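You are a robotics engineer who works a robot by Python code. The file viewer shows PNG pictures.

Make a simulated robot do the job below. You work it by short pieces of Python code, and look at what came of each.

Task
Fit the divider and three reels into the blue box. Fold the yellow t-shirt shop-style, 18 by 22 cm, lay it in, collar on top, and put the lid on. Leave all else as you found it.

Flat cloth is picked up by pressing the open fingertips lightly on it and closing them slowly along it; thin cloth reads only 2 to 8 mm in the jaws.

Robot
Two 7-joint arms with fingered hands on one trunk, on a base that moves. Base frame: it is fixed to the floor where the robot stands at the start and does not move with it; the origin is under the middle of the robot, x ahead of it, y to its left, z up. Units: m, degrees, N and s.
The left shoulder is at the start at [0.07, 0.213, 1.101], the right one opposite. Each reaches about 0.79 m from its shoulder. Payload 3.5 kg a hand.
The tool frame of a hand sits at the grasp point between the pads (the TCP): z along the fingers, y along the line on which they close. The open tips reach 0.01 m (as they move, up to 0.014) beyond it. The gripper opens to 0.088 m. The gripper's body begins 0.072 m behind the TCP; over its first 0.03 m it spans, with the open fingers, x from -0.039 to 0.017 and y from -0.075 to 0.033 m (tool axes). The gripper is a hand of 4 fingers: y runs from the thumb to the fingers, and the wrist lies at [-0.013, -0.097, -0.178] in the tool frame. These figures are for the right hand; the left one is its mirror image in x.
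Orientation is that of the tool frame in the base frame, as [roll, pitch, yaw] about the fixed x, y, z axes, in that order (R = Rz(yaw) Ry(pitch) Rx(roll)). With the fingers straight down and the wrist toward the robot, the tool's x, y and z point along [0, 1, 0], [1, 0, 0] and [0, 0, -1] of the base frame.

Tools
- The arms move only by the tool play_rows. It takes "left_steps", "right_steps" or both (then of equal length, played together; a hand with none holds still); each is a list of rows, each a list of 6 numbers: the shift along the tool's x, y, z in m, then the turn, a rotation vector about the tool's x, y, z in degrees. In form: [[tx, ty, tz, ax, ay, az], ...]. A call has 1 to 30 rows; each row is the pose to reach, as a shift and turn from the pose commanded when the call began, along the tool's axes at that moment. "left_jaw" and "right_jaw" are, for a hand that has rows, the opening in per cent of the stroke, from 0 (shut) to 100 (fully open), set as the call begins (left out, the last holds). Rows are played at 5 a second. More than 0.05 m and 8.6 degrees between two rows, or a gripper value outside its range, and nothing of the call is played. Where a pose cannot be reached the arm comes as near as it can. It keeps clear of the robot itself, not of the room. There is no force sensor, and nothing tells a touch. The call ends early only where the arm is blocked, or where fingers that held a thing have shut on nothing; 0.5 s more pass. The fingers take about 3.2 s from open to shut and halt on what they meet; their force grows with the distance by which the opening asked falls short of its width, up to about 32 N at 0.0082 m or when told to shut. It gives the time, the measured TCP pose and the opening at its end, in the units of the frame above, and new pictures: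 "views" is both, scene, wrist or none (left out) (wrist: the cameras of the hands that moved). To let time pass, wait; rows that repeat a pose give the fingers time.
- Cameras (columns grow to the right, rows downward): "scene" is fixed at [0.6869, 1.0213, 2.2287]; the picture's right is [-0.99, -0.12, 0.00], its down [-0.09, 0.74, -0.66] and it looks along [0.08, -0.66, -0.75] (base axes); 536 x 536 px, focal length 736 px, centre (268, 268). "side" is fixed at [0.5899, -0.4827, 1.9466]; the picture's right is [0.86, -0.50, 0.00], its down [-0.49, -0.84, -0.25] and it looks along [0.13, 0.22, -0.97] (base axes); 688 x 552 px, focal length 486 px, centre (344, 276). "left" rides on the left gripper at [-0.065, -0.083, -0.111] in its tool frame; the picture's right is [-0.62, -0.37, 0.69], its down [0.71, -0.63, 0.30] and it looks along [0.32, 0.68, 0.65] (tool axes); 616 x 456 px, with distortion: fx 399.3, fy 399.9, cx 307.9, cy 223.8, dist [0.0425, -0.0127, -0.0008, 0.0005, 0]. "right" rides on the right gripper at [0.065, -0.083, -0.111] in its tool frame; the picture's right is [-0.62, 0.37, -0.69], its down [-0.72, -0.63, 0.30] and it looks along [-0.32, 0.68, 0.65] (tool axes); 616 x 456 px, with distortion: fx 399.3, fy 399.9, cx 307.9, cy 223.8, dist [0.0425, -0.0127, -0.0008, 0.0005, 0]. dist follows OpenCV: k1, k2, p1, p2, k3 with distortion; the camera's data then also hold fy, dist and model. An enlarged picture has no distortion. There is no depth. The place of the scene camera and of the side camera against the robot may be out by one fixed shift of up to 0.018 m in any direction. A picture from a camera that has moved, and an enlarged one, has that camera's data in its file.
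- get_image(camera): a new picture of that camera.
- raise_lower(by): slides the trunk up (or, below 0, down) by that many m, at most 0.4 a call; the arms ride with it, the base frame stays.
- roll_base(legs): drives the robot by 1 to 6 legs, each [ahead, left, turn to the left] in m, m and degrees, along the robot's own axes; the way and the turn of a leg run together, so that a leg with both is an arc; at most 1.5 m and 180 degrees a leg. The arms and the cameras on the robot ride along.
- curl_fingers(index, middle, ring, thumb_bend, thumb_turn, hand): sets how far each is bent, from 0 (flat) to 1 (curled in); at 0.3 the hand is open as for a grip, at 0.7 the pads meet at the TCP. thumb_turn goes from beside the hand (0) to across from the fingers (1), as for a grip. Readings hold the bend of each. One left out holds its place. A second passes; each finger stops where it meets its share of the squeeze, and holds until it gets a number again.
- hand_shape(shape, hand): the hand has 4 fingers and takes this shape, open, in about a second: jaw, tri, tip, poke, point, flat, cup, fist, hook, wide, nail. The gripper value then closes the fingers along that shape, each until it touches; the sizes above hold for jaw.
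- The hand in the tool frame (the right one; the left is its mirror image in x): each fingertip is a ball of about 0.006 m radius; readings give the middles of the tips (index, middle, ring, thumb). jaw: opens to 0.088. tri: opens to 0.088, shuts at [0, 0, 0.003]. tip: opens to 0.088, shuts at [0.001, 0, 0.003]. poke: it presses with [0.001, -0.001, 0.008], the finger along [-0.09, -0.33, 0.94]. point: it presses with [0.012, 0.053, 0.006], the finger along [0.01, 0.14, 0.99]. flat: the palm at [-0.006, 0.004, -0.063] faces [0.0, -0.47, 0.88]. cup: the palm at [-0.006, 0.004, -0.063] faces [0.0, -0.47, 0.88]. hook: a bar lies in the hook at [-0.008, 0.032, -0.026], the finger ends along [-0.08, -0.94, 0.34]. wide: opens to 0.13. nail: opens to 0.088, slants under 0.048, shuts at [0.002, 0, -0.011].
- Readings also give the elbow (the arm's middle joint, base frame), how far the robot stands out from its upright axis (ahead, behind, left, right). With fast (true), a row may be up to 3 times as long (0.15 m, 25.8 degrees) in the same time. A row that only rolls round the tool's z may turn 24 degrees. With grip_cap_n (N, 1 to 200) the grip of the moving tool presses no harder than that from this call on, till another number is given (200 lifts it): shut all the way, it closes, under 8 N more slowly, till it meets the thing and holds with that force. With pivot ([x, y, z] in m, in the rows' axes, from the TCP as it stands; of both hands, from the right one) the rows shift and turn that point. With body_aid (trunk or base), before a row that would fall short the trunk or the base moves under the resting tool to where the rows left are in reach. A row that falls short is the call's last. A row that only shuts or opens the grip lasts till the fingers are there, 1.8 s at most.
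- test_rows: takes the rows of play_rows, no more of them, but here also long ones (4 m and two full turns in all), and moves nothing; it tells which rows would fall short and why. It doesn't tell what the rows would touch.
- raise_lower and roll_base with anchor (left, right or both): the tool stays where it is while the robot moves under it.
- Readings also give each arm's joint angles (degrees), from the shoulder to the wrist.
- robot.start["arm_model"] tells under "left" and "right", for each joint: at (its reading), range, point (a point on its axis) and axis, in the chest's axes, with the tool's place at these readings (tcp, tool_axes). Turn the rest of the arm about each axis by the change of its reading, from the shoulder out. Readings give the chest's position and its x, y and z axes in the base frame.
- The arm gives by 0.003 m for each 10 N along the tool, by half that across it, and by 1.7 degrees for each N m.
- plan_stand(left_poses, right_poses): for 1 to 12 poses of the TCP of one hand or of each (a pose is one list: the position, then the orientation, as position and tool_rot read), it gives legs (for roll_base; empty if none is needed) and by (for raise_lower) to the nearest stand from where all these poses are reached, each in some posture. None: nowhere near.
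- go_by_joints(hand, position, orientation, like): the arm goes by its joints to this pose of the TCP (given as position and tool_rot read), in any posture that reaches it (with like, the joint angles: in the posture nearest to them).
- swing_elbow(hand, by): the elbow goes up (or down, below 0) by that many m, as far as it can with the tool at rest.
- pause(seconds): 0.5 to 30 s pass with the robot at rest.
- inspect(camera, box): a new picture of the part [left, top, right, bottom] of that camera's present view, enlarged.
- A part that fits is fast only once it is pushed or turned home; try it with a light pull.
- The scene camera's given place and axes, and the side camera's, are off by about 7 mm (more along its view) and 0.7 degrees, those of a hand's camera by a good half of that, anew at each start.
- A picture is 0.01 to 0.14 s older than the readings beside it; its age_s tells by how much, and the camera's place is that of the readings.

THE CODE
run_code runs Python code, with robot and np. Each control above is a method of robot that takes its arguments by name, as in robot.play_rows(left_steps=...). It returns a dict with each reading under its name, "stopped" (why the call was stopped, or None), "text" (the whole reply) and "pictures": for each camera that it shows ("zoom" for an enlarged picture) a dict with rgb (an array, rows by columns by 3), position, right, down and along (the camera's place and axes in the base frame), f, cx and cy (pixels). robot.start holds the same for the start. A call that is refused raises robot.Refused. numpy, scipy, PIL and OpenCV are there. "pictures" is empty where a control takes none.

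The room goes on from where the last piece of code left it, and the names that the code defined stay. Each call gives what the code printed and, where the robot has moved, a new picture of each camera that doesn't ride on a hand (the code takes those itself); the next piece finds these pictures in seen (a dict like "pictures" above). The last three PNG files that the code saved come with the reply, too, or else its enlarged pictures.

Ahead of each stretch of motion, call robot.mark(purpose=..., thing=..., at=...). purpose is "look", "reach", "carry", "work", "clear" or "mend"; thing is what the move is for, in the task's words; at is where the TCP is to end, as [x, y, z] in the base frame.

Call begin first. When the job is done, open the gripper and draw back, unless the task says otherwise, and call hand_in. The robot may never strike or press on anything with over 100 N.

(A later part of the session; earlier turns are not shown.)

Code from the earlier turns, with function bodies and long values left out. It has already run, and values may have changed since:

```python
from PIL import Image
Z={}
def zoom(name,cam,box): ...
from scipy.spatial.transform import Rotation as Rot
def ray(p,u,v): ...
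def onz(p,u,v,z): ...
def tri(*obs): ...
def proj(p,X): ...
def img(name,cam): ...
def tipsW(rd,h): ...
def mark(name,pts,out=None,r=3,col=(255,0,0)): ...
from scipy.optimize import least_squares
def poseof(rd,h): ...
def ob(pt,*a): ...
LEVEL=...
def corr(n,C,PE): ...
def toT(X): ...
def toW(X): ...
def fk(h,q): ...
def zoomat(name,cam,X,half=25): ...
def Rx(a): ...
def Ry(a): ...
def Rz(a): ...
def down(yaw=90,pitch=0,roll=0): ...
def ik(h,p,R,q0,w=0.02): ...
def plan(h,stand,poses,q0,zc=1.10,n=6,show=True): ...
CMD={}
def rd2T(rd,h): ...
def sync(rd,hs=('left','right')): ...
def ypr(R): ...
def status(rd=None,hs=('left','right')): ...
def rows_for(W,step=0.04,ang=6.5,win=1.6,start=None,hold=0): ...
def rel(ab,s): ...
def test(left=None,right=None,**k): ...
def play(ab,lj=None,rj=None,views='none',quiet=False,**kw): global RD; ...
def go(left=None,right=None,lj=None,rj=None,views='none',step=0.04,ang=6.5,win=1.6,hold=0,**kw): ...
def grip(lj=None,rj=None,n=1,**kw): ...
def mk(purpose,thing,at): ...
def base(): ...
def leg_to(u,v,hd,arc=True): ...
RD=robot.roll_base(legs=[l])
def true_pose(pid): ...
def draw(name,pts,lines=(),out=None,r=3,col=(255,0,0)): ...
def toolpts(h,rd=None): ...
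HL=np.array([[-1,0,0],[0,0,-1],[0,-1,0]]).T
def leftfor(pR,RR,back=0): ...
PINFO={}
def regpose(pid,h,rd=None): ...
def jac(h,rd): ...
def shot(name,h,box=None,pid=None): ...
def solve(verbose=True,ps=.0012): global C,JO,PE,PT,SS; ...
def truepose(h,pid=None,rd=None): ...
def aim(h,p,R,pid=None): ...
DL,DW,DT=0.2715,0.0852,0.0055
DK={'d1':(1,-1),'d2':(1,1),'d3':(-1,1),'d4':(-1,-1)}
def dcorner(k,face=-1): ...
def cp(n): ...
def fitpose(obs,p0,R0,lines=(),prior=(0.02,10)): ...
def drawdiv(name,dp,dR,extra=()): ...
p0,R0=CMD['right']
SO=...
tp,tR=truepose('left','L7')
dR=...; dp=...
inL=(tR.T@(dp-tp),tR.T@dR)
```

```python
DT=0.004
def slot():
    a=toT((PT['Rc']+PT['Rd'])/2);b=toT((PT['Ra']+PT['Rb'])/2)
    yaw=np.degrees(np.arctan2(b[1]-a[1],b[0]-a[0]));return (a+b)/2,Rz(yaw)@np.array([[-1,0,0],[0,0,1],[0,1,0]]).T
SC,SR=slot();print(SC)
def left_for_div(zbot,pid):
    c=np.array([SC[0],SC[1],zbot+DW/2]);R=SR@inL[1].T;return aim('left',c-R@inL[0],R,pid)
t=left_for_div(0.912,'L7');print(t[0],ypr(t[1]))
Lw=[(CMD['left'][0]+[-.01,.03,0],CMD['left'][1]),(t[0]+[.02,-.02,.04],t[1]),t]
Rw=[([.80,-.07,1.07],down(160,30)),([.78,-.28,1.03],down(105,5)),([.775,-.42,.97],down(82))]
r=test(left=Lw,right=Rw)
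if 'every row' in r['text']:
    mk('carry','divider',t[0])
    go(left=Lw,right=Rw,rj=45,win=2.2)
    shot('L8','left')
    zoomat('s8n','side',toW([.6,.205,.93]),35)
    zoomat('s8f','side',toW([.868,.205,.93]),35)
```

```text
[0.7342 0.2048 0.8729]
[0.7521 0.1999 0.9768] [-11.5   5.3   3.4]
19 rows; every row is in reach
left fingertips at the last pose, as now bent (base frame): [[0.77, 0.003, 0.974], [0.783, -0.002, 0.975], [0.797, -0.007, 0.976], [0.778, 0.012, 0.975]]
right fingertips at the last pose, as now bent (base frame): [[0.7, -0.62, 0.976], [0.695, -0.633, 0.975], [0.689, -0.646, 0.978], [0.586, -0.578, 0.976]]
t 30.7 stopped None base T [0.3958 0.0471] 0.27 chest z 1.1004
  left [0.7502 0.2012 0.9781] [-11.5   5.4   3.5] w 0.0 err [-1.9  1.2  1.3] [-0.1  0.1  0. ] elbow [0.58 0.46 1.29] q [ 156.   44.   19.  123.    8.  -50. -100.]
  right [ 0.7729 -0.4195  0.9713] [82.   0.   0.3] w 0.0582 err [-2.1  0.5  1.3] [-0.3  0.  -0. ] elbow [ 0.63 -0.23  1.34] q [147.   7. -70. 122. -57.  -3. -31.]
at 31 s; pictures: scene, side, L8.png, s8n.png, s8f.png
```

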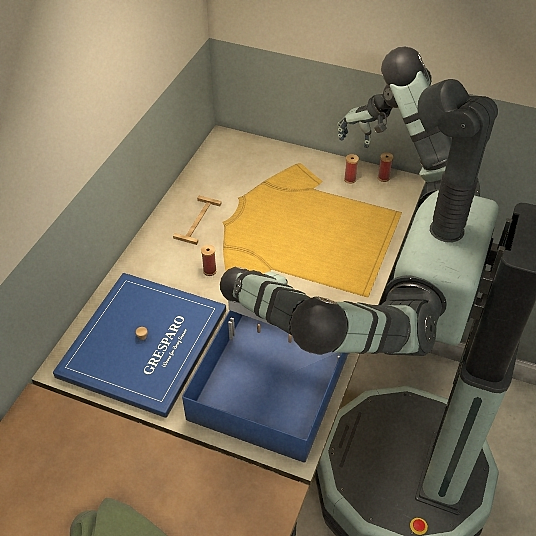

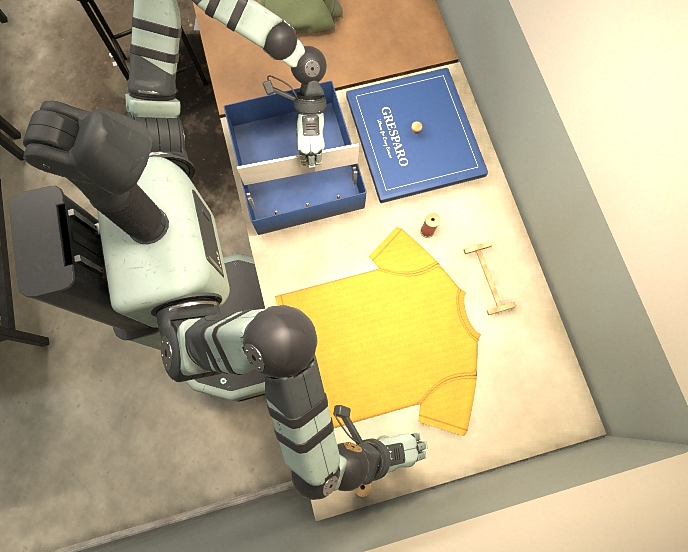

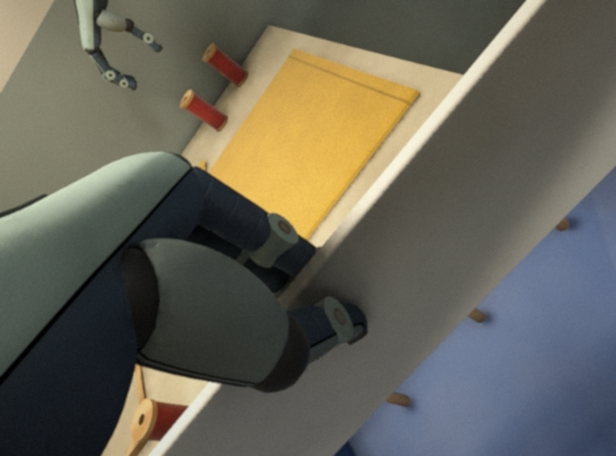

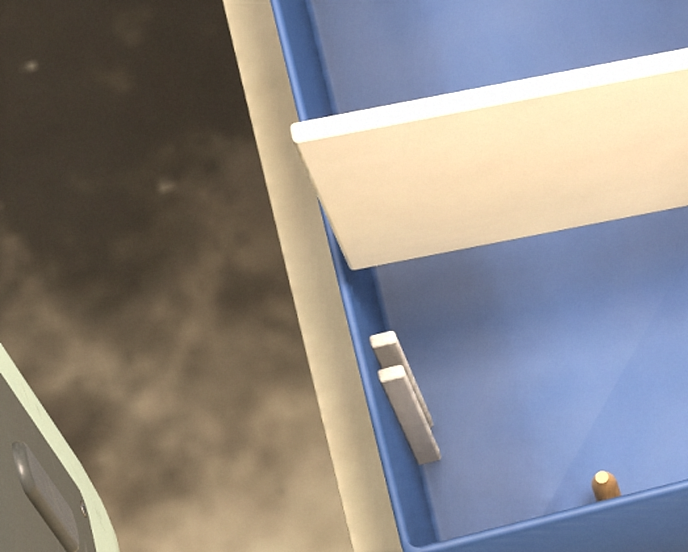

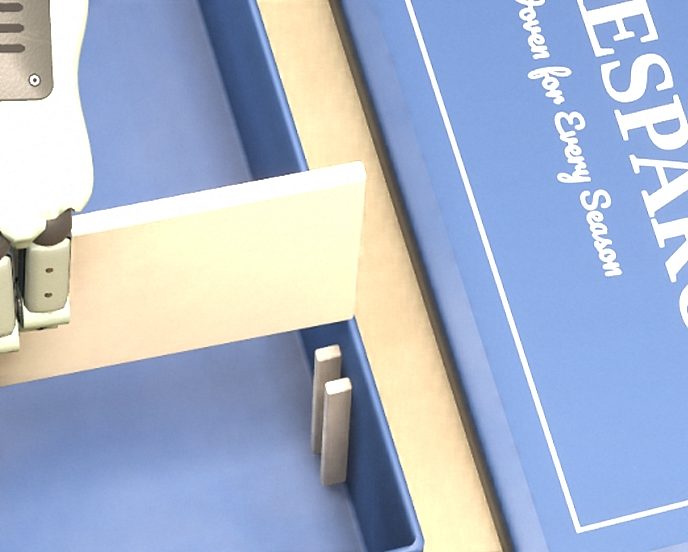

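```python
zoomat('s8s','scene',toW([.8,.205,.92]),50)
shot('L8a','left',[370,170,616,420],'L8')
shot('L8b','left',[170,0,560,230],'L8')
```

```text
at 31 s; pictures: s8s.png, L8a.png, L8b.png
```

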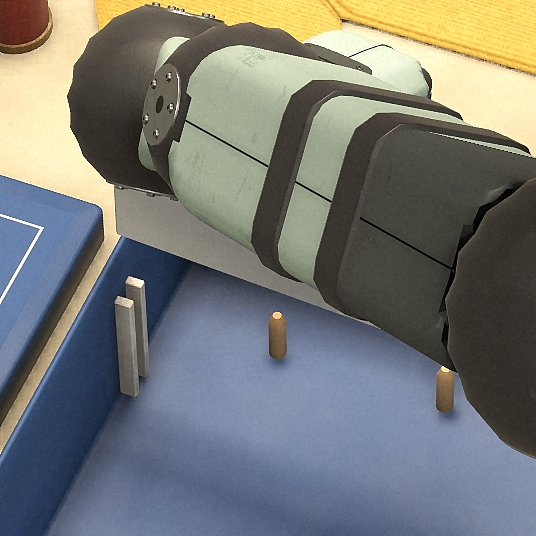

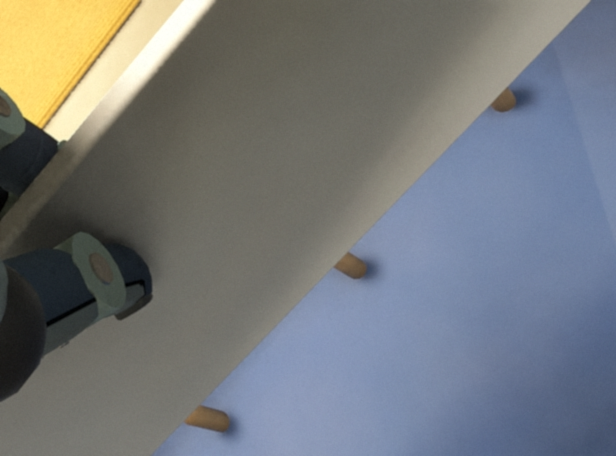

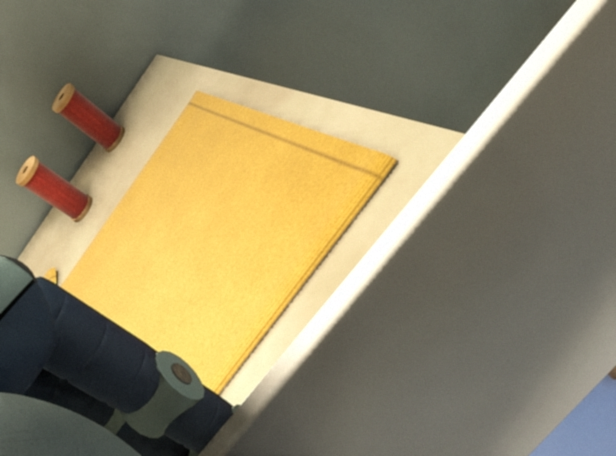

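```python
ob('Rd',('s8n',383,339));ob('Rc',('s8n',391,373));ob('Rb',('s8f',328,352),('s8s',124,301));ob('Ra',('s8f',338,385),('s8s',135,281))
ob('P1',('s8s',277,315));ob('P3',('s8n',602,477))
ob('r3',('L8b',62,98));ob('r2',('L8b',26,170));ob('hemR',('L8b',197,92,2));ob('hemL',('L8b',397,160,2))
ob('P1b',('s8s',278,353,2),('slot_scene',391,286,3),('L8a',222,422,2));ob('P2b',('s8s',445,405,2),('bx_scene_r',89,248,2),('L8a',359,270,2));ob('P3b',('bx_scene_r',279,309,2),('L8a',505,101,2))
LEVEL.append((['P1b','P2b','P3b'],.0004))
SO+=[('L8',1,'s8f',34,80)]
solve()
for n in ['Ra','Rb','Rc','Rd','P1','P1b','P2','P2b','P3','P3b']: print(n,toT(PT[n]))
SC,SR=slot();DT=0.005
tp,tR=truepose('left','L8')
dp,dR=fitpose([(dcorner(k,f),n,u,v) for k,f,n,u,v in[('d2',-1,'s8n',293,142),('d2',1,'s8n',290,124),('d1',-1,'s8n',351,270),('d3',-1,'s8f',366,178),('d3',1,'s8f',362,161),('d4',-1,'s8f',353,319),('d4',1,'s8s',116,233)]],tp+tR@inL[0],tR@inL[1],
 lines=[(dcorner('d1',1),dcorner('d4',1),n,u,v) for n,u,v in[('s8s',250,281),('s8s',372,324),('L8a',590,2),('L8a',335,266),('L8a',155,453)]]+[(dcorner('d2',-1),dcorner('d3',-1),n,u,v) for n,u,v in[('L8b',575,0),('L8b',465,133),('L8b',245,402)]])
inL=(tR.T@(dp-tp),tR.T@dR);print(inL[0],np.degrees(Rot.from_matrix(inL[1]@HL).as_rotvec()))
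def report():
    print('rot err',np.degrees(Rot.from_matrix(dR@SR.T).as_rotvec()).round(2))
    for k in DK: print(k,((dp+dR@dcorner(k,0)-[SC[0],SC[1],0])*1000).round(1))
report()
drawdiv('s8n',dp,dR);drawdiv('s8f',dp,dR);drawdiv('s8s',dp,dR)
```

```text
rms 2.6630304747648177
big ('P1b', 's8s', 278, 353, 2) [-7.9712 -1.1817]
big ('P1b', 'slot_scene', 391, 286, 3) [-8.579  -1.7806]
big ('P2b', 's8s', 445, 405, 2) [0.2365 3.3197]
big ('P2b', 'bx_scene_r', 89, 248, 2) [0.468 3.443]
big ('P2b', 'L8a', 359, 270, 2) [-2.9869  0.1449]
big ('P3b', 'bx_scene_r', 279, 309, 2) [2.2254 1.1298]
big ('P3b', 'L8a', 505, 101, 2) [-0.8992  2.2727]
L0 [2.7 2.5 0.5] [ 0.05 -0.68  0.35] rest [-0.5  0.5 -1.2]
L1 [ 4.   1.5 -1.4] [0.12 0.14 0.78] rest [0.5 0.2 0. ]
L4 [ 3.6  1.7 -1.8] [0.11 0.12 0.78] rest [-0.   0.4 -0.4]
L7 [ 3.5  0.4 -3. ] [0.25 0.04 0.74] rest [-0.1 -0.8 -1.1]
L8 [ 3.   2.4 -1.1] [ 0.4  -0.64  0.8 ] rest [-0.3  0.4 -0.1]
R0 [-0.4  0.4 -0.3] [ 0.2  -0.11 -0.18] rest [ 0.2 -0.   1. ]
R1 [-1.9 -2.8 -4. ] [ 0.03  0.27 -0.03] rest [-0.7 -1.5 -1.5]
R4 [-0.2  0.6 -0.2] [ 0.12  0.31 -0.11] rest [0.6 0.8 0.5]
R7 [-0.9  0.6 -0.4] [ 0.18  0.31 -0.2 ] rest [-0.2  0.6  0.2]
{'left': array([-0.  , -0.06, -0.26, -0.31,  0.18,  0.43, -0.05]), 'right': array([-0.13,  0.08, -0.07,  0.23, -0.08,  0.14, -0.01])}
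Ra [0.8673 0.1994 0.8729]
Rb [0.8673 0.2112 0.8728]
Rc [0.6018 0.199  0.8728]
Rd [0.6019 0.2106 0.8729]
P1 [0.8143 0.1663 0.8341]
P1b [0.8357 0.1349 0.7582]
P2 [0.7343 0.1664 0.834 ]
P2b [0.744  0.1361 0.7582]
P3 [0.6545 0.166  0.834 ]
P3b [0.6555 0.152  0.7851]
res [-0.6 -1.4 -0.5  0.3 -0.6  4.4  0.7 -1.3  0.7 -0.1  1.6  2.7  2.6 -5.6 -7.4 -6.1  1.6  6.1  8.6 -3.1 -1.   2.1]
sd [0.17 0.13 0.17] [0.17 0.11 0.07]
[-0.0167 -0.0027  0.0215] [ 5.4199  2.958  -7.6336]
rot err [ 0.77  0.25 -3.08]
d1 [-134.4   10.2  914.3]
d2 [-134.     9.   999.5]
d3 [137.1  -5.  998.2]
d4 [136.7  -3.9 913. ]
at 31 s; pictures: s8n.png, s8f.png, s8s.png
```

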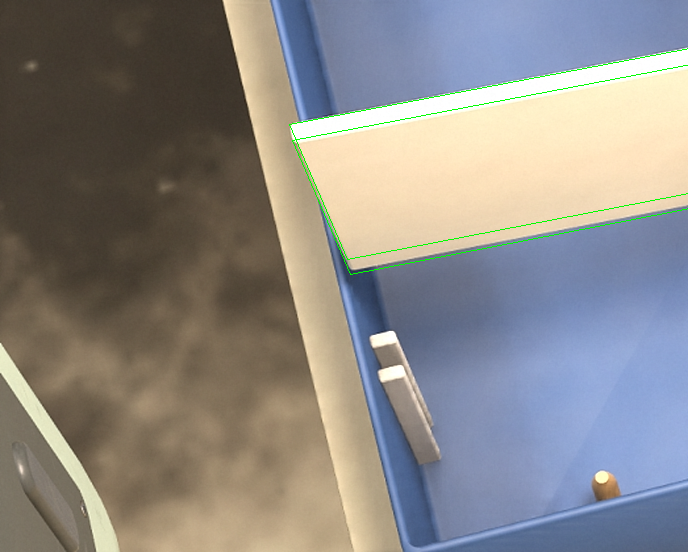

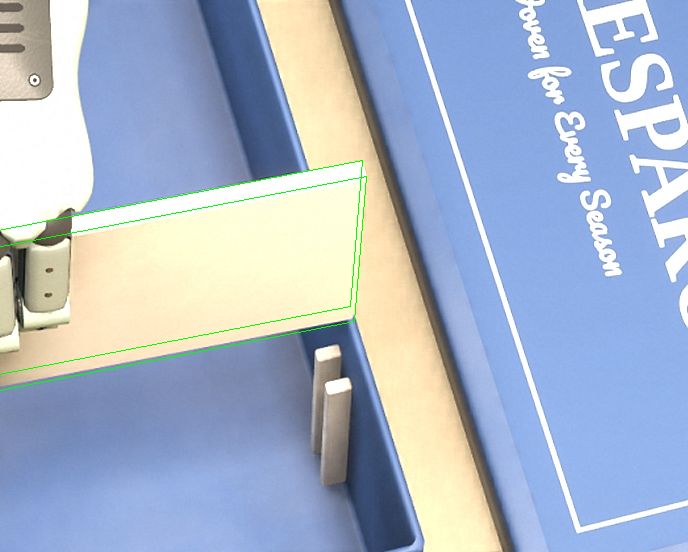

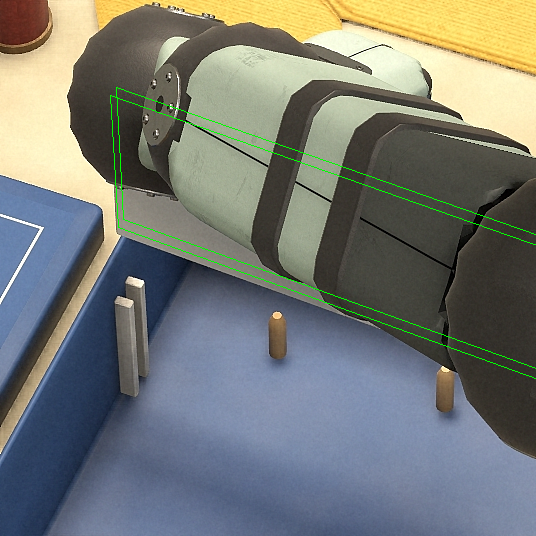

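```python
for k in('P1','P2','P3'): PT[k+'b']=PT[k]-[0,0,.027]
solve()
for n in ['Ra','Rb','Rc','Rd','P1','P1b','P2','P2b','P3','P3b']: print(n,toT(PT[n]))
SC,SR=slot()
tp,tR=truepose('left','L8')
for DW,DT in((.0852,.005),(.084,.005),(.084,.0055),(.083,.0055)):
  dp,dR=fitpose([(dcorner(k,f),n,u,v) for k,f,n,u,v in[('d2',-1,'s8n',293,142),('d2',1,'s8n',290,124),('d1',-1,'s8n',351,270),('d3',-1,'s8f',366,178),('d3',1,'s8f',362,161),('d4',-1,'s8f',353,319),('d4',1,'s8s',116,233)]],tp+tR@inL[0],tR@inL[1],
   lines=[(dcorner('d1',1),dcorner('d4',1),n,u,v) for n,u,v in[('s8s',250,281),('s8s',372,324),('L8a',590,2),('L8a',335,266),('L8a',155,453)]]+[(dcorner('d2',-1),dcorner('d3',-1),n,u,v) for n,u,v in[('L8b',575,0),('L8b',465,133),('L8b',245,402)]])
  print(DW,DT);report()
```

```text
rms 0.48538212430127886
big ('R4', 0, 'c4_scene', 368, 167) [-2.2675 -1.4682]
L0 [3.1 2.1 0.3] [ 0.25 -0.59  0.37] rest [ 0.1 -0.1 -0.1]
L1 [ 3.7  0.2 -2.3] [0.24 0.47 0.76] rest [ 0.5 -0.1  0.3]
L4 [ 3.3  0.5 -2.7] [0.22 0.46 0.75] rest [ 0.   0.1 -0.1]
L7 [ 3.  -0.3 -3.3] [0.39 0.37 0.7 ] rest [ 0.1 -0.5 -0.2]
L8 [ 2.3  2.9 -2.4] [ 0.53 -0.14  1.09] rest [-0.4  0.8 -0.4]
R0 [ 0.   0.4 -0.5] [ 0.18 -0.21 -0.25] rest [0.5 0.3 0.9]
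R1 [-2.1 -3.4 -3.8] [-0.01  0.2  -0.04] rest [-1.1 -1.4 -1.1]
R4 [ 0.1  0.1 -0.2] [ 0.17  0.33 -0.26] rest [0.5 0.5 0.5]
R7 [-0.5  0.2 -0.5] [ 0.26  0.34 -0.41] rest [-0.1  0.5  0.1]
{'left': array([-0.09, -0.19, -0.29, -0.23,  0.26,  0.53,  0.1 ]), 'right': array([-0.14,  0.12, -0.12,  0.28, -0.1 ,  0.27, -0.05])}
Ra [0.8675 0.1983 0.8734]
Rb [0.8675 0.2101 0.8733]
Rc [0.6023 0.1979 0.8733]
Rd [0.6024 0.2095 0.8734]
P1 [0.8147 0.1651 0.8343]
P1b [0.8147 0.1652 0.8065]
P2 [0.7347 0.1652 0.8341]
P2b [0.7345 0.1651 0.8066]
P3 [0.6549 0.165  0.8341]
P3b [0.6541 0.1648 0.8066]
res [-0.2 -1.  -0.2  0.7 -1.1  0.8  0.6 -0.5  0.6  0.6  0.5 -0.5  0.4  0.2  0.2  1.5 -0.5 -0.1 -0.2  0.4  0.7 -1.1]
sd [0.17 0.13 0.18] [0.17 0.11 0.07]
0.0852 0.005
rot err [ 1.58  0.27 -3.08]
d1 [-134.3   12.2  913.1]
d2 [-133.9    9.9  998.2]
d3 [137.2  -4.3 996.8]
d4 [136.9  -1.9 911.6]
res [ 0.2 -0.4  0.2  1.2 -2.1 -1.2  0.7  0.2  0.7  1.2  0.  -2.6  0.1 -0.1 -0.2  0.7 -2.  -1.  -0.5  0.6  1.3  0.3]
sd [0.17 0.13 0.18] [0.17 0.11 0.07]
0.084 0.005
rot err [ 1.79  0.37 -3.03]
d1 [-134.3   12.4  914.2]
d2 [-133.9    9.7  998.2]
d3 [137.3  -4.2 996.2]
d4 [136.8  -1.5 912.3]
res [ 0.2  0.1 -0.1  0.1 -1.8 -0.1  0.7  0.7  0.4  0.1  0.4 -1.5 -0.1 -0.1 -0.1  1.  -1.2 -0.4 -0.2  0.5  1.  -0.3]
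sd [0.17 0.13 0.18] [0.17 0.11 0.07]
0.084 0.0055
rot err [ 1.63  0.33 -3.05]
d1 [-134.3   12.3  914.1]
d2 [-133.9    9.9  998.1]
d3 [137.2  -4.1 996.3]
d4 [136.8  -1.7 912.3]
res [ 0.5  0.6  0.2  0.5 -2.7 -1.8  0.8  1.2  0.4  0.7  0.  -3.3 -0.3 -0.3 -0.5  0.3 -2.4 -1.2 -0.5  0.7  1.5  0.9]
sd [0.17 0.13 0.18] [0.17 0.11 0.07]
0.083 0.0055
rot err [ 1.82  0.42 -3.01]
d1 [-134.4   12.4  915.1]
d2 [-133.8    9.7  998. ]
d3 [137.3  -4.  995.8]
d4 [136.8  -1.4 912.9]
at 31 s; pictures: none, as the robot has not moved
```

```python
DW,DT=.085,.0052
dp,dR=fitpose([(dcorner(k,f),n,u,v) for k,f,n,u,v in[('d2',-1,'s8n',293,142),('d2',1,'s8n',290,124),('d1',-1,'s8n',351,270),('d3',-1,'s8f',366,178),('d3',1,'s8f',362,161),('d4',-1,'s8f',353,319),('d4',1,'s8s',116,233)]],tp+tR@inL[0],tR@inL[1],
   lines=[(dcorner('d1',1),dcorner('d4',1),n,u,v) for n,u,v in[('s8s',250,281),('s8s',372,324),('L8a',590,2),('L8a',335,266),('L8a',155,453)]]+[(dcorner('d2',-1),dcorner('d3',-1),n,u,v) for n,u,v in[('L8b',575,0),('L8b',465,133),('L8b',245,402)]])
inL=(tR.T@(dp-tp),tR.T@dR)
t=left_for_div(0.901,'L8');mk('carry','divider',t[0])
go(left=[t],step=0.008,ang=2)
def divshots(k,z):
    global dp,dR
    regpose('L'+k,'left');tp,tR=truepose('left','L8');dp,dR=tp+tR@inL[0],tR@inL[1];report()
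    zoomat('n'+k,'side',toW([.6,.205,z]),30);zoomat('f'+k,'side',toW([.868,.205,z]),30);zoomat('s'+k,'scene',toW([.83,.205,z-.02]),40)
    for n in('n','f','s'):
        draw(n+k,[toW(dp+dR@dcorner(c,f)) for f in(-1,1) for c in DK]+[PT[r] for r in('Ra','Rb','Rc','Rd')],r=2)
divshots('9',.92)
```

```text
res [-0.2 -0.7 -0.2  0.3 -1.1  0.9  0.6 -0.2  0.5  0.2  0.6 -0.4  0.3  0.1  0.2  1.5 -0.4 -0.  -0.2  0.3  0.6 -1.1]
sd [0.17 0.13 0.18] [0.17 0.11 0.07]
t 31.8 stopped None base T [0.3958 0.0471] 0.27 chest z 1.1004
  left [0.7492 0.1979 0.9662] [-8.5  6.6  2.9] w 0.0 err [-1.5  0.5  0.7] [ 0.2 -0.  -0. ] elbow [0.58 0.46 1.28] q [155.  46.  18. 125.   7. -46. -99.]
rot err [ 0.29 -0.13 -0.03]
d1 [-135.3   -0.4  900. ]
d2 [-135.5   -0.8  985. ]
d3 [136.   -0.5 985.6]
d4 [136.2  -0.1 900.6]
at 32 s; pictures: scene, side, n9.png, f9.png, s9.png
```

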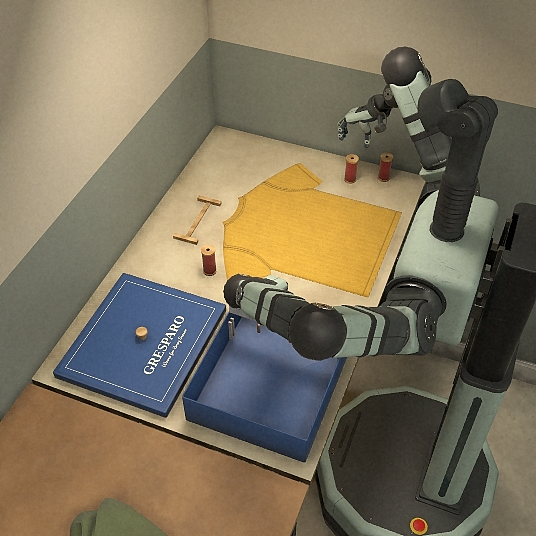

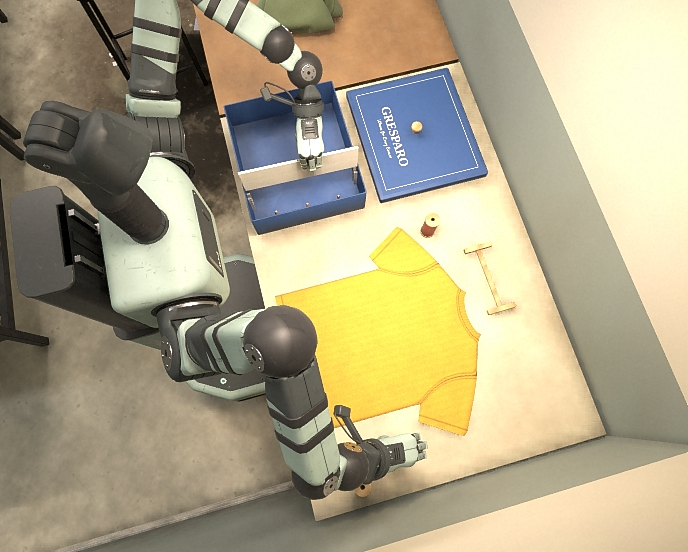

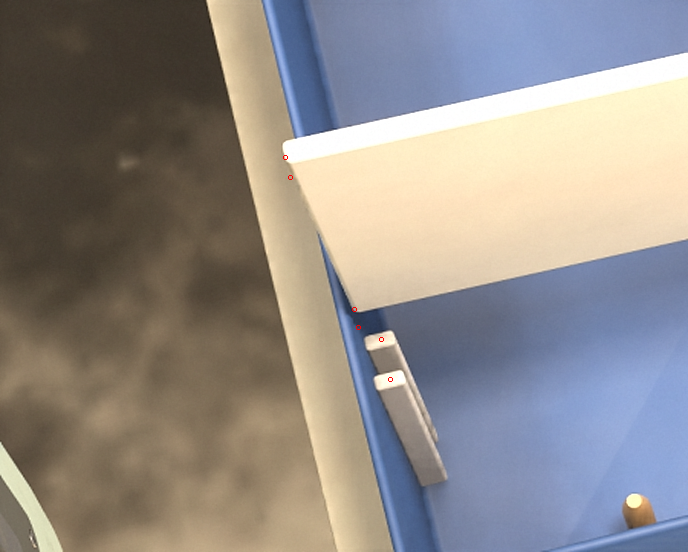

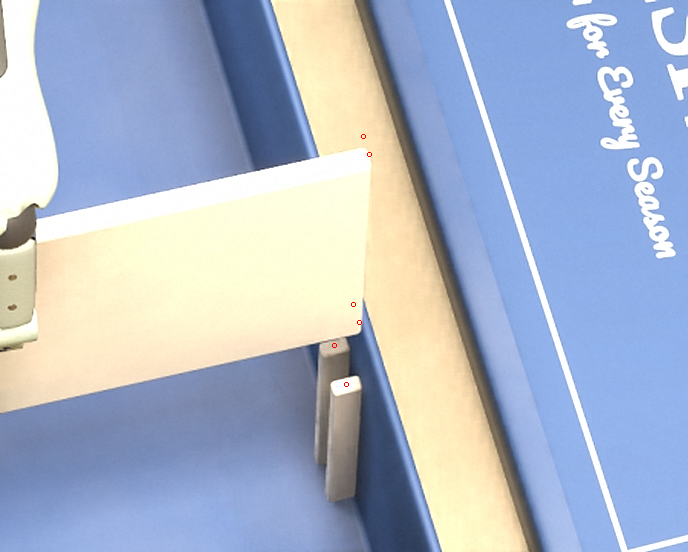

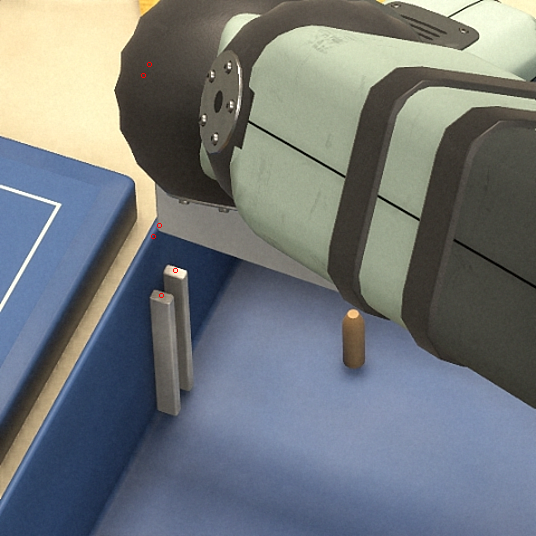

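```python
shot('L9','left')
shot('L9a','left',[370,170,616,420],'L9')
shot('L9b','left',[170,0,560,230],'L9')
a=Z['L8']['rgb'].astype(float);b=Z['L9']['rgb'].astype(float)
Image.fromarray(np.dstack([a.mean(2),b.mean(2),b.mean(2)]).astype('uint8')).save('cmp.png')
print(RD['left_fingertips'],RD['left_bend'])
```

```text
[[-0.0054, 0.0032, 0.0052], [0.0091, 0.0039, 0.0032], [0.0227, 0.0019, 0.0002], [-0.001, -0.009, 0.0019]] [0.69, 0.71, 0.71, 0.67, 1.0]
at 32 s; pictures: L9a.png, L9b.png, cmp.png
```

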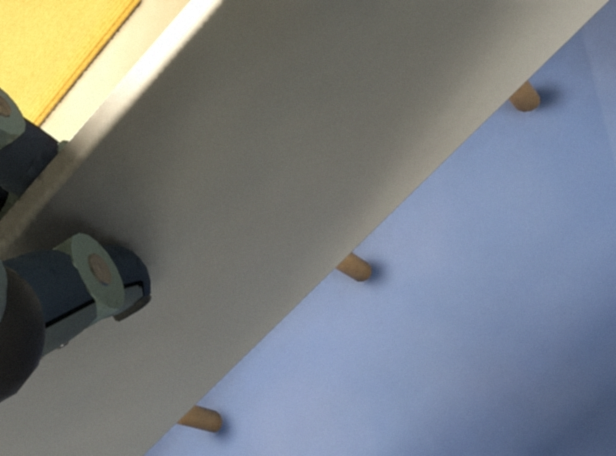

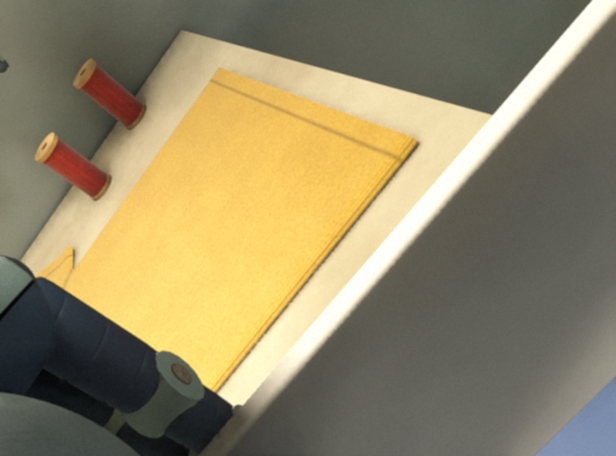

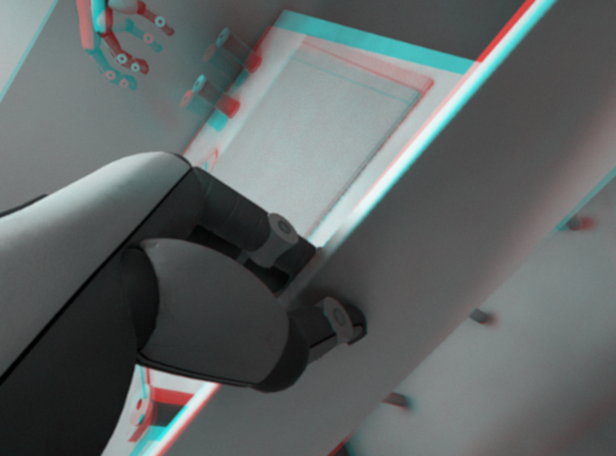

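```python
from scipy.ndimage import map_coordinates,gaussian_filter1d
def edgepts(n,a,b,dp,dR,s0=0,s1=1,N=60,half=22,mode='blue',thr=2.0):
    p=cp(n);im=p['rgb'].astype(float);H,W=im.shape[:2]
    F=(im[...,2]-im[...,0])/(im.sum(2)+30)*300 if mode=='blue' else im.mean(2)
    c=proj(p,toW(dp));out=[]
    for s in np.linspace(s0,s1,N):
        q=a+(b-a)*s;x=proj(p,toW(dp+dR@q));x2=proj(p,toW(dp+dR@(q+(b-a)*.002)));t=x2-x;t/=np.linalg.norm(t);nn=np.array([-t[1],t[0]])
        if nn@(x-c)<0: nn=-nn
        if not(half<x[0]<W-half and half<x[1]<H-half): continue
        ks=np.arange(-half,half+.1,.25);pr=np.mean([map_coordinates(F,[x[1]+ks*nn[1]+j*t[1]-.5,x[0]+ks*nn[0]+j*t[0]-.5],order=1) for j in(-2,0,2)],0)
        g=gaussian_filter1d(pr,4,order=1)*4
        if mode!='blue': g=-g
        i=g.argmax()
        if g[i]>thr and 4<i<len(ks)-5: out.append((a,b,n,*(x+ks[i]*nn)))
    return out
def autofit(k,dp,dR,extra=()):
    E=[]
    for n in('n'+k,'f'+k):
        E+=edgepts(n,dcorner('d1',-1),dcorner('d4',-1),dp,dR,.03,.97,thr=6)+edgepts(n,dcorner('d2',1),dcorner('d3',1),dp,dR,.08,.92,thr=6)
    E+=edgepts('L'+k+'a',dcorner('d1',1),dcorner('d4',1),dp,dR,N=30,half=26,thr=3)
    E+=edgepts('L'+k+'b',dcorner('d2',-1),dcorner('d3',-1),dp,dR,0.1,0.3,N=8,half=26,mode='lum',thr=99)
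    E+=edgepts('s'+k,dcorner('d1',1),dcorner('d4',1),dp,dR,.83,.98,N=8,half=14,thr=4)
    cps={e[2]:cp(e[2]) for e in E+[(0,)+tuple(o) for o in extra]}
    def f(x):
        R=Rot.from_rotvec(x[3:]).as_matrix()@dR;r=[]
        for a,b,n,u,v in E:
            o,d=ray(cps[n],u,v);A=toW(dp+x[:3]+R@a);B=toW(dp+x[:3]+R@b);nn=np.cross(A-o,B-o);nn/=np.linalg.norm(nn);r.append(nn@d*cps[n]['f'])
        for q,n,u,v in extra: r+=list(proj(cps[n],toW(dp+x[:3]+R@q))-[u,v])
        return np.r_[r,x[:3]/[.0005,.003,.001],x[3:]/np.radians([1,.3,3])]
    s=least_squares(f,np.zeros(6),x_scale=.01,loss='cauchy',f_scale=2)
    print({n:(sum(e[2]==n for e in E),np.median([r for e,r in zip(E,s.fun) if e[2]==n]).round(1),np.median([abs(r) for e,r in zip(E,s.fun) if e[2]==n]).round(1)) for n in {e[2] for e in E}})
    return dp+s.x[:3],Rot.from_rotvec(s.x[3:]).as_matrix()@dR
def measure(k,z,shots=True):
    global dp,dR,inL
    if shots:
        regpose('L'+k,'left');zoomat('n'+k,'side',toW([.6,.205,z]),30);zoomat('f'+k,'side',toW([.868,.205,z]),30);zoomat('s'+k,'scene',toW([.83,.205,z-.02]),40)
        shot('L'+k+'a','left',[370,170,616,420],'L'+k);shot('L'+k+'b','left',[170,0,560,230],'L'+k)
    PE['L'+k]=PE['L8']+(PINFO['L'+k][1]-PINFO['L8'][1])@JO['left']
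    tp,tR=truepose('left','L8');dp,dR=tp+tR@inL[0],tR@inL[1]
    for i in range(2): dp,dR=autofit(k,dp,dR)
    inL=(tR.T@(dp-tp),tR.T@dR);print(inL[0],np.degrees(Rot.from_matrix(inL[1]@HL).as_rotvec()));report()
    for n in('s','n','f'): draw(n+k,[toW(dp+dR@dcorner(c,f)) for f in(-1,1) for c in DK]+[PT[r] for r in('Ra','Rb','Rc','Rd')],r=2)
measure('9',.92,False)
RD=robot.pause(seconds=1)
measure('10',.92)
```

```text
{'L9a': (13, np.float64(0.3), np.float64(1.0)), 'f9': (35, np.float64(-0.0), np.float64(0.1)), 's9': (8, np.float64(-0.4), np.float64(0.4)), 'n9': (36, np.float64(-0.0), np.float64(0.1))}
{'L9a': (13, np.float64(0.3), np.float64(1.0)), 'f9': (35, np.float64(-0.0), np.float64(0.0)), 's9': (8, np.float64(-0.3), np.float64(0.3)), 'n9': (36, np.float64(0.0), np.float64(0.1))}
[-0.0154 -0.0034  0.0216] [ 5.8115  3.1365 -5.8605]
rot err [-0.06  0.04 -1.5 ]
d1 [-135.4    3.5  900.2]
d2 [-135.3    3.6  985.2]
d3 [136.1  -3.1 985. ]
d4 [136.1  -3.2 900. ]
{'s10': (8, np.float64(-0.4), np.float64(0.4)), 'f10': (36, np.float64(-0.0), np.float64(0.1)), 'L10a': (13, np.float64(0.3), np.float64(1.1)), 'n10': (37, np.float64(0.0), np.float64(0.1))}
{'s10': (8, np.float64(-0.3), np.float64(0.3)), 'f10': (36, np.float64(-0.0), np.float64(0.0)), 'L10a': (13, np.float64(0.4), np.float64(1.0)), 'n10': (37, np.float64(-0.0), np.float64(0.0))}
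[-0.0154 -0.0033  0.0216] [ 5.8302  3.167  -5.852 ]
rot err [-0.05  0.01 -1.51]
d1 [-135.5    3.7  900.4]
d2 [-135.5    3.8  985.4]
d3 [135.9  -2.9 985.4]
d4 [135.9  -3.  900.4]
at 33 s; pictures: scene, side, s10.png, n10.png, f10.png
```

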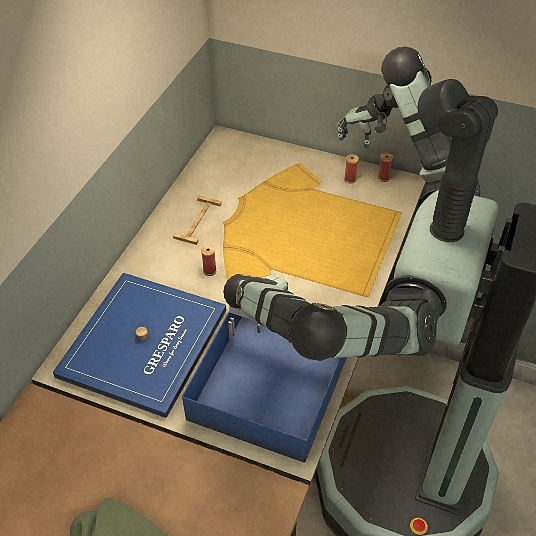

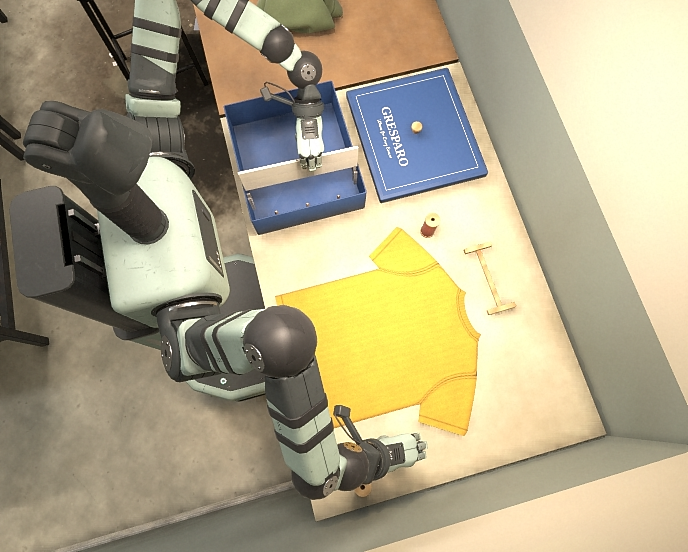

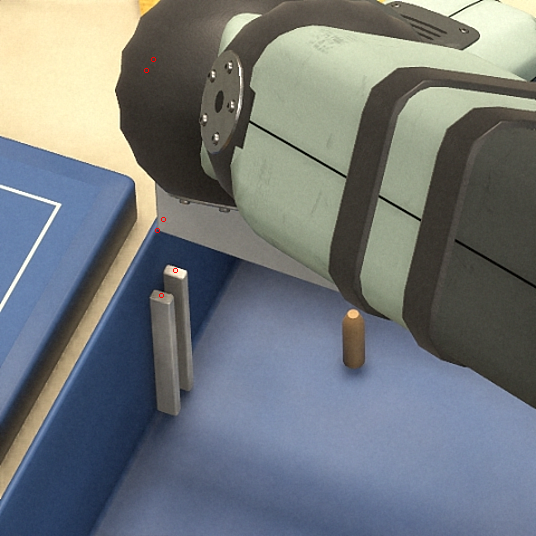

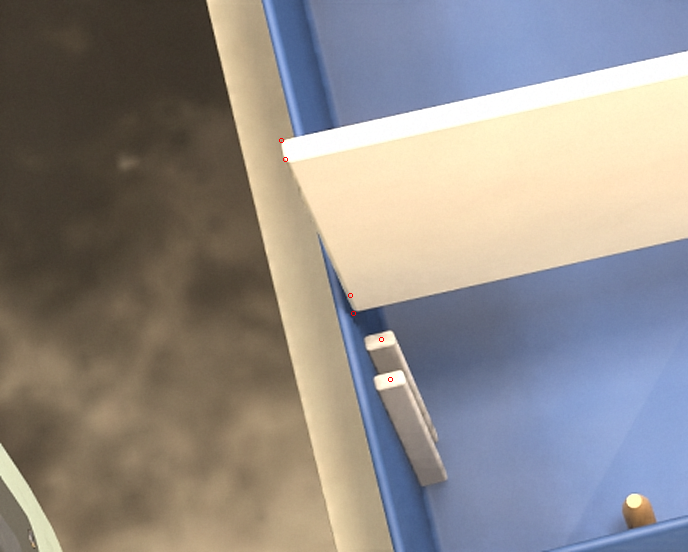

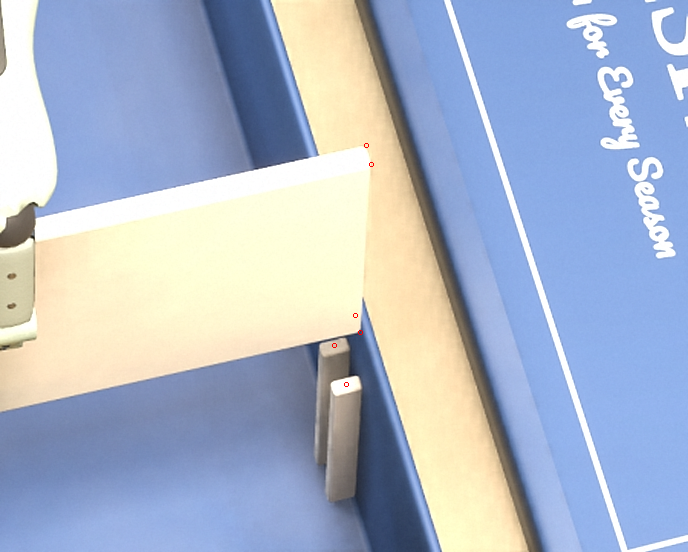

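```python
t=left_for_div(0.877,'L8');mk('carry','divider',t[0])
go(left=[t],step=0.006,ang=2,win=2)
measure('11',.90)
```

```text
t 34.3 stopped None base T [0.3958 0.0471] 0.27 chest z 1.1004
  left [0.7486 0.1982 0.9437] [-7.1  6.4  2.7] w 0.0 err [-2.   0.9  1.6] [ 0.3 -0.2 -0.1] elbow [0.59 0.46 1.28] q [ 152.   46.   16.  126.    7.  -41. -101.]
{'L11a': (14, np.float64(0.3), np.float64(0.9)), 's11': (7, np.float64(-0.4), np.float64(0.4)), 'n11': (36, np.float64(-0.0), np.float64(0.1)), 'f11': (35, np.float64(0.0), np.float64(0.1))}
{'L11a': (15, np.float64(0.2), np.float64(0.9)), 's11': (7, np.float64(-0.5), np.float64(0.5)), 'n11': (36, np.float64(-0.0), np.float64(0.0)), 'f11': (35, np.float64(0.0), np.float64(0.0))}
[-0.0154 -0.0036  0.0215] [ 5.846   3.6252 -3.9873]
rot err [ 0.12 -0.77 -1.99]
d1 [-135.4    5.3  875.7]
d2 [-136.6    5.1  960.7]
d3 [134.7  -3.9 964.3]
d4 [135.9  -3.7 879.3]
at 34 s; pictures: scene, side, s11.png, n11.png, f11.png
```

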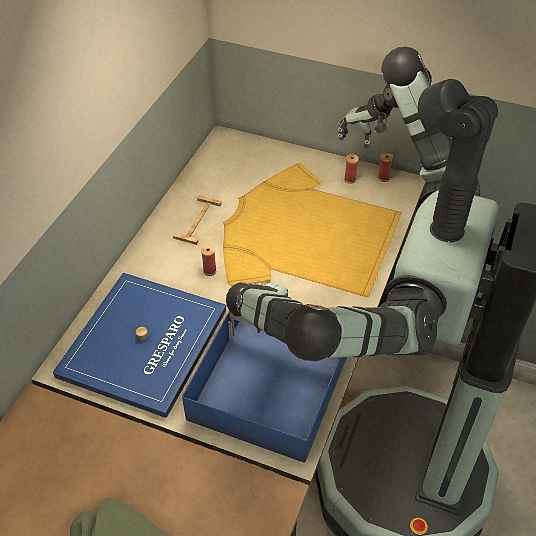

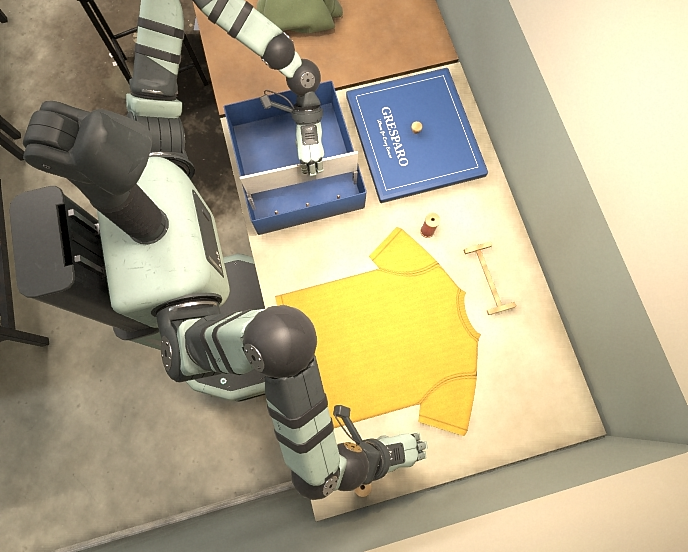

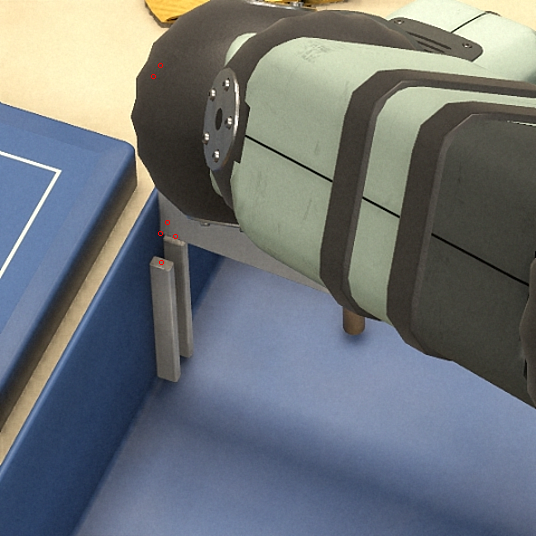

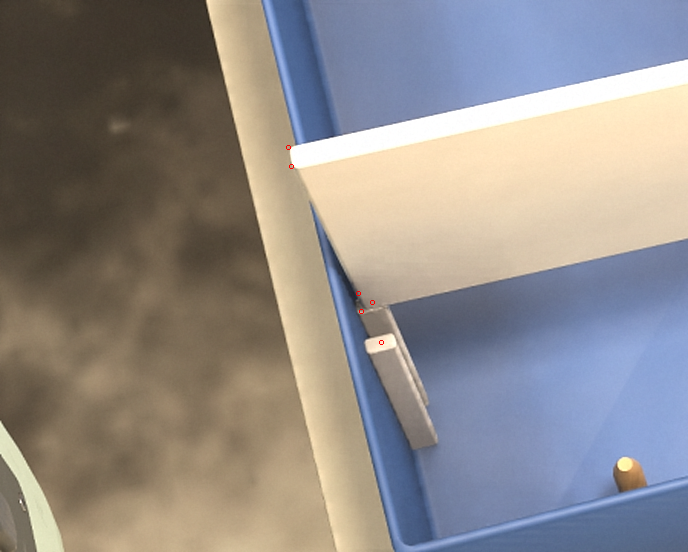

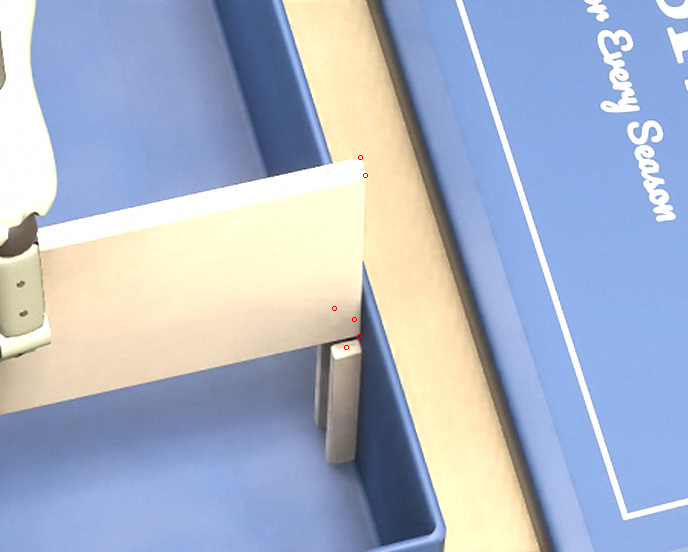

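```python
print(RD['left_fingertips'],RD['left_bend'])
t=left_for_div(0.878,'L8');mk('carry','divider',t[0])
go(left=[t],step=0.006,ang=1,win=1.5)
print(RD['left_fingertips'],RD['left_bend'])
measure('12',.90)
```

```text
[[-0.0054, 0.0032, 0.0052], [0.0091, 0.0039, 0.0032], [0.0229, 0.0031, -0.0003], [-0.0007, -0.0081, 0.0021]] [0.69, 0.71, 0.71, 0.67, 1.0]
t 35.4 stopped None base T [0.3958 0.0471] 0.27 chest z 1.1004
  left [0.7496 0.1986 0.9437] [-5.   6.8  3.6] w 0.0 err [-1.6  1.3  1.4] [ 0.1 -0.1 -0. ] elbow [0.59 0.47 1.27] q [153.  46.  16. 126.   7. -40. -99.]
[[-0.0056, 0.0033, 0.0038], [0.0091, 0.0039, 0.0032], [0.0241, 0.0029, -0.0002], [-0.0007, -0.0081, 0.0021]] [0.69, 0.71, 0.71, 0.67, 1.0]
{'L12a': (15, np.float64(0.3), np.float64(0.8)), 'f12': (35, np.float64(0.0), np.float64(0.1)), 'n12': (36, np.float64(-0.0), np.float64(0.1)), 's12': (6, np.float64(-0.6), np.float64(0.6))}
{'L12a': (15, np.float64(0.2), np.float64(0.7)), 'f12': (35, np.float64(0.0), np.float64(0.0)), 'n12': (36, np.float64(0.0), np.float64(0.0)), 's12': (6, np.float64(-0.6), np.float64(0.6))}
[-0.0154 -0.0037  0.0214] [ 5.8997  3.5456 -3.5436]
rot err [-0.16  0.2  -0.31]
d1 [-135.7    0.9  878.2]
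d2 [-135.4    1.1  963.2]
d3 [136.1   0.1 962.3]
d4 [135.8  -0.1 877.3]
at 35 s; pictures: scene, side, s12.png, n12.png, f12.png
```

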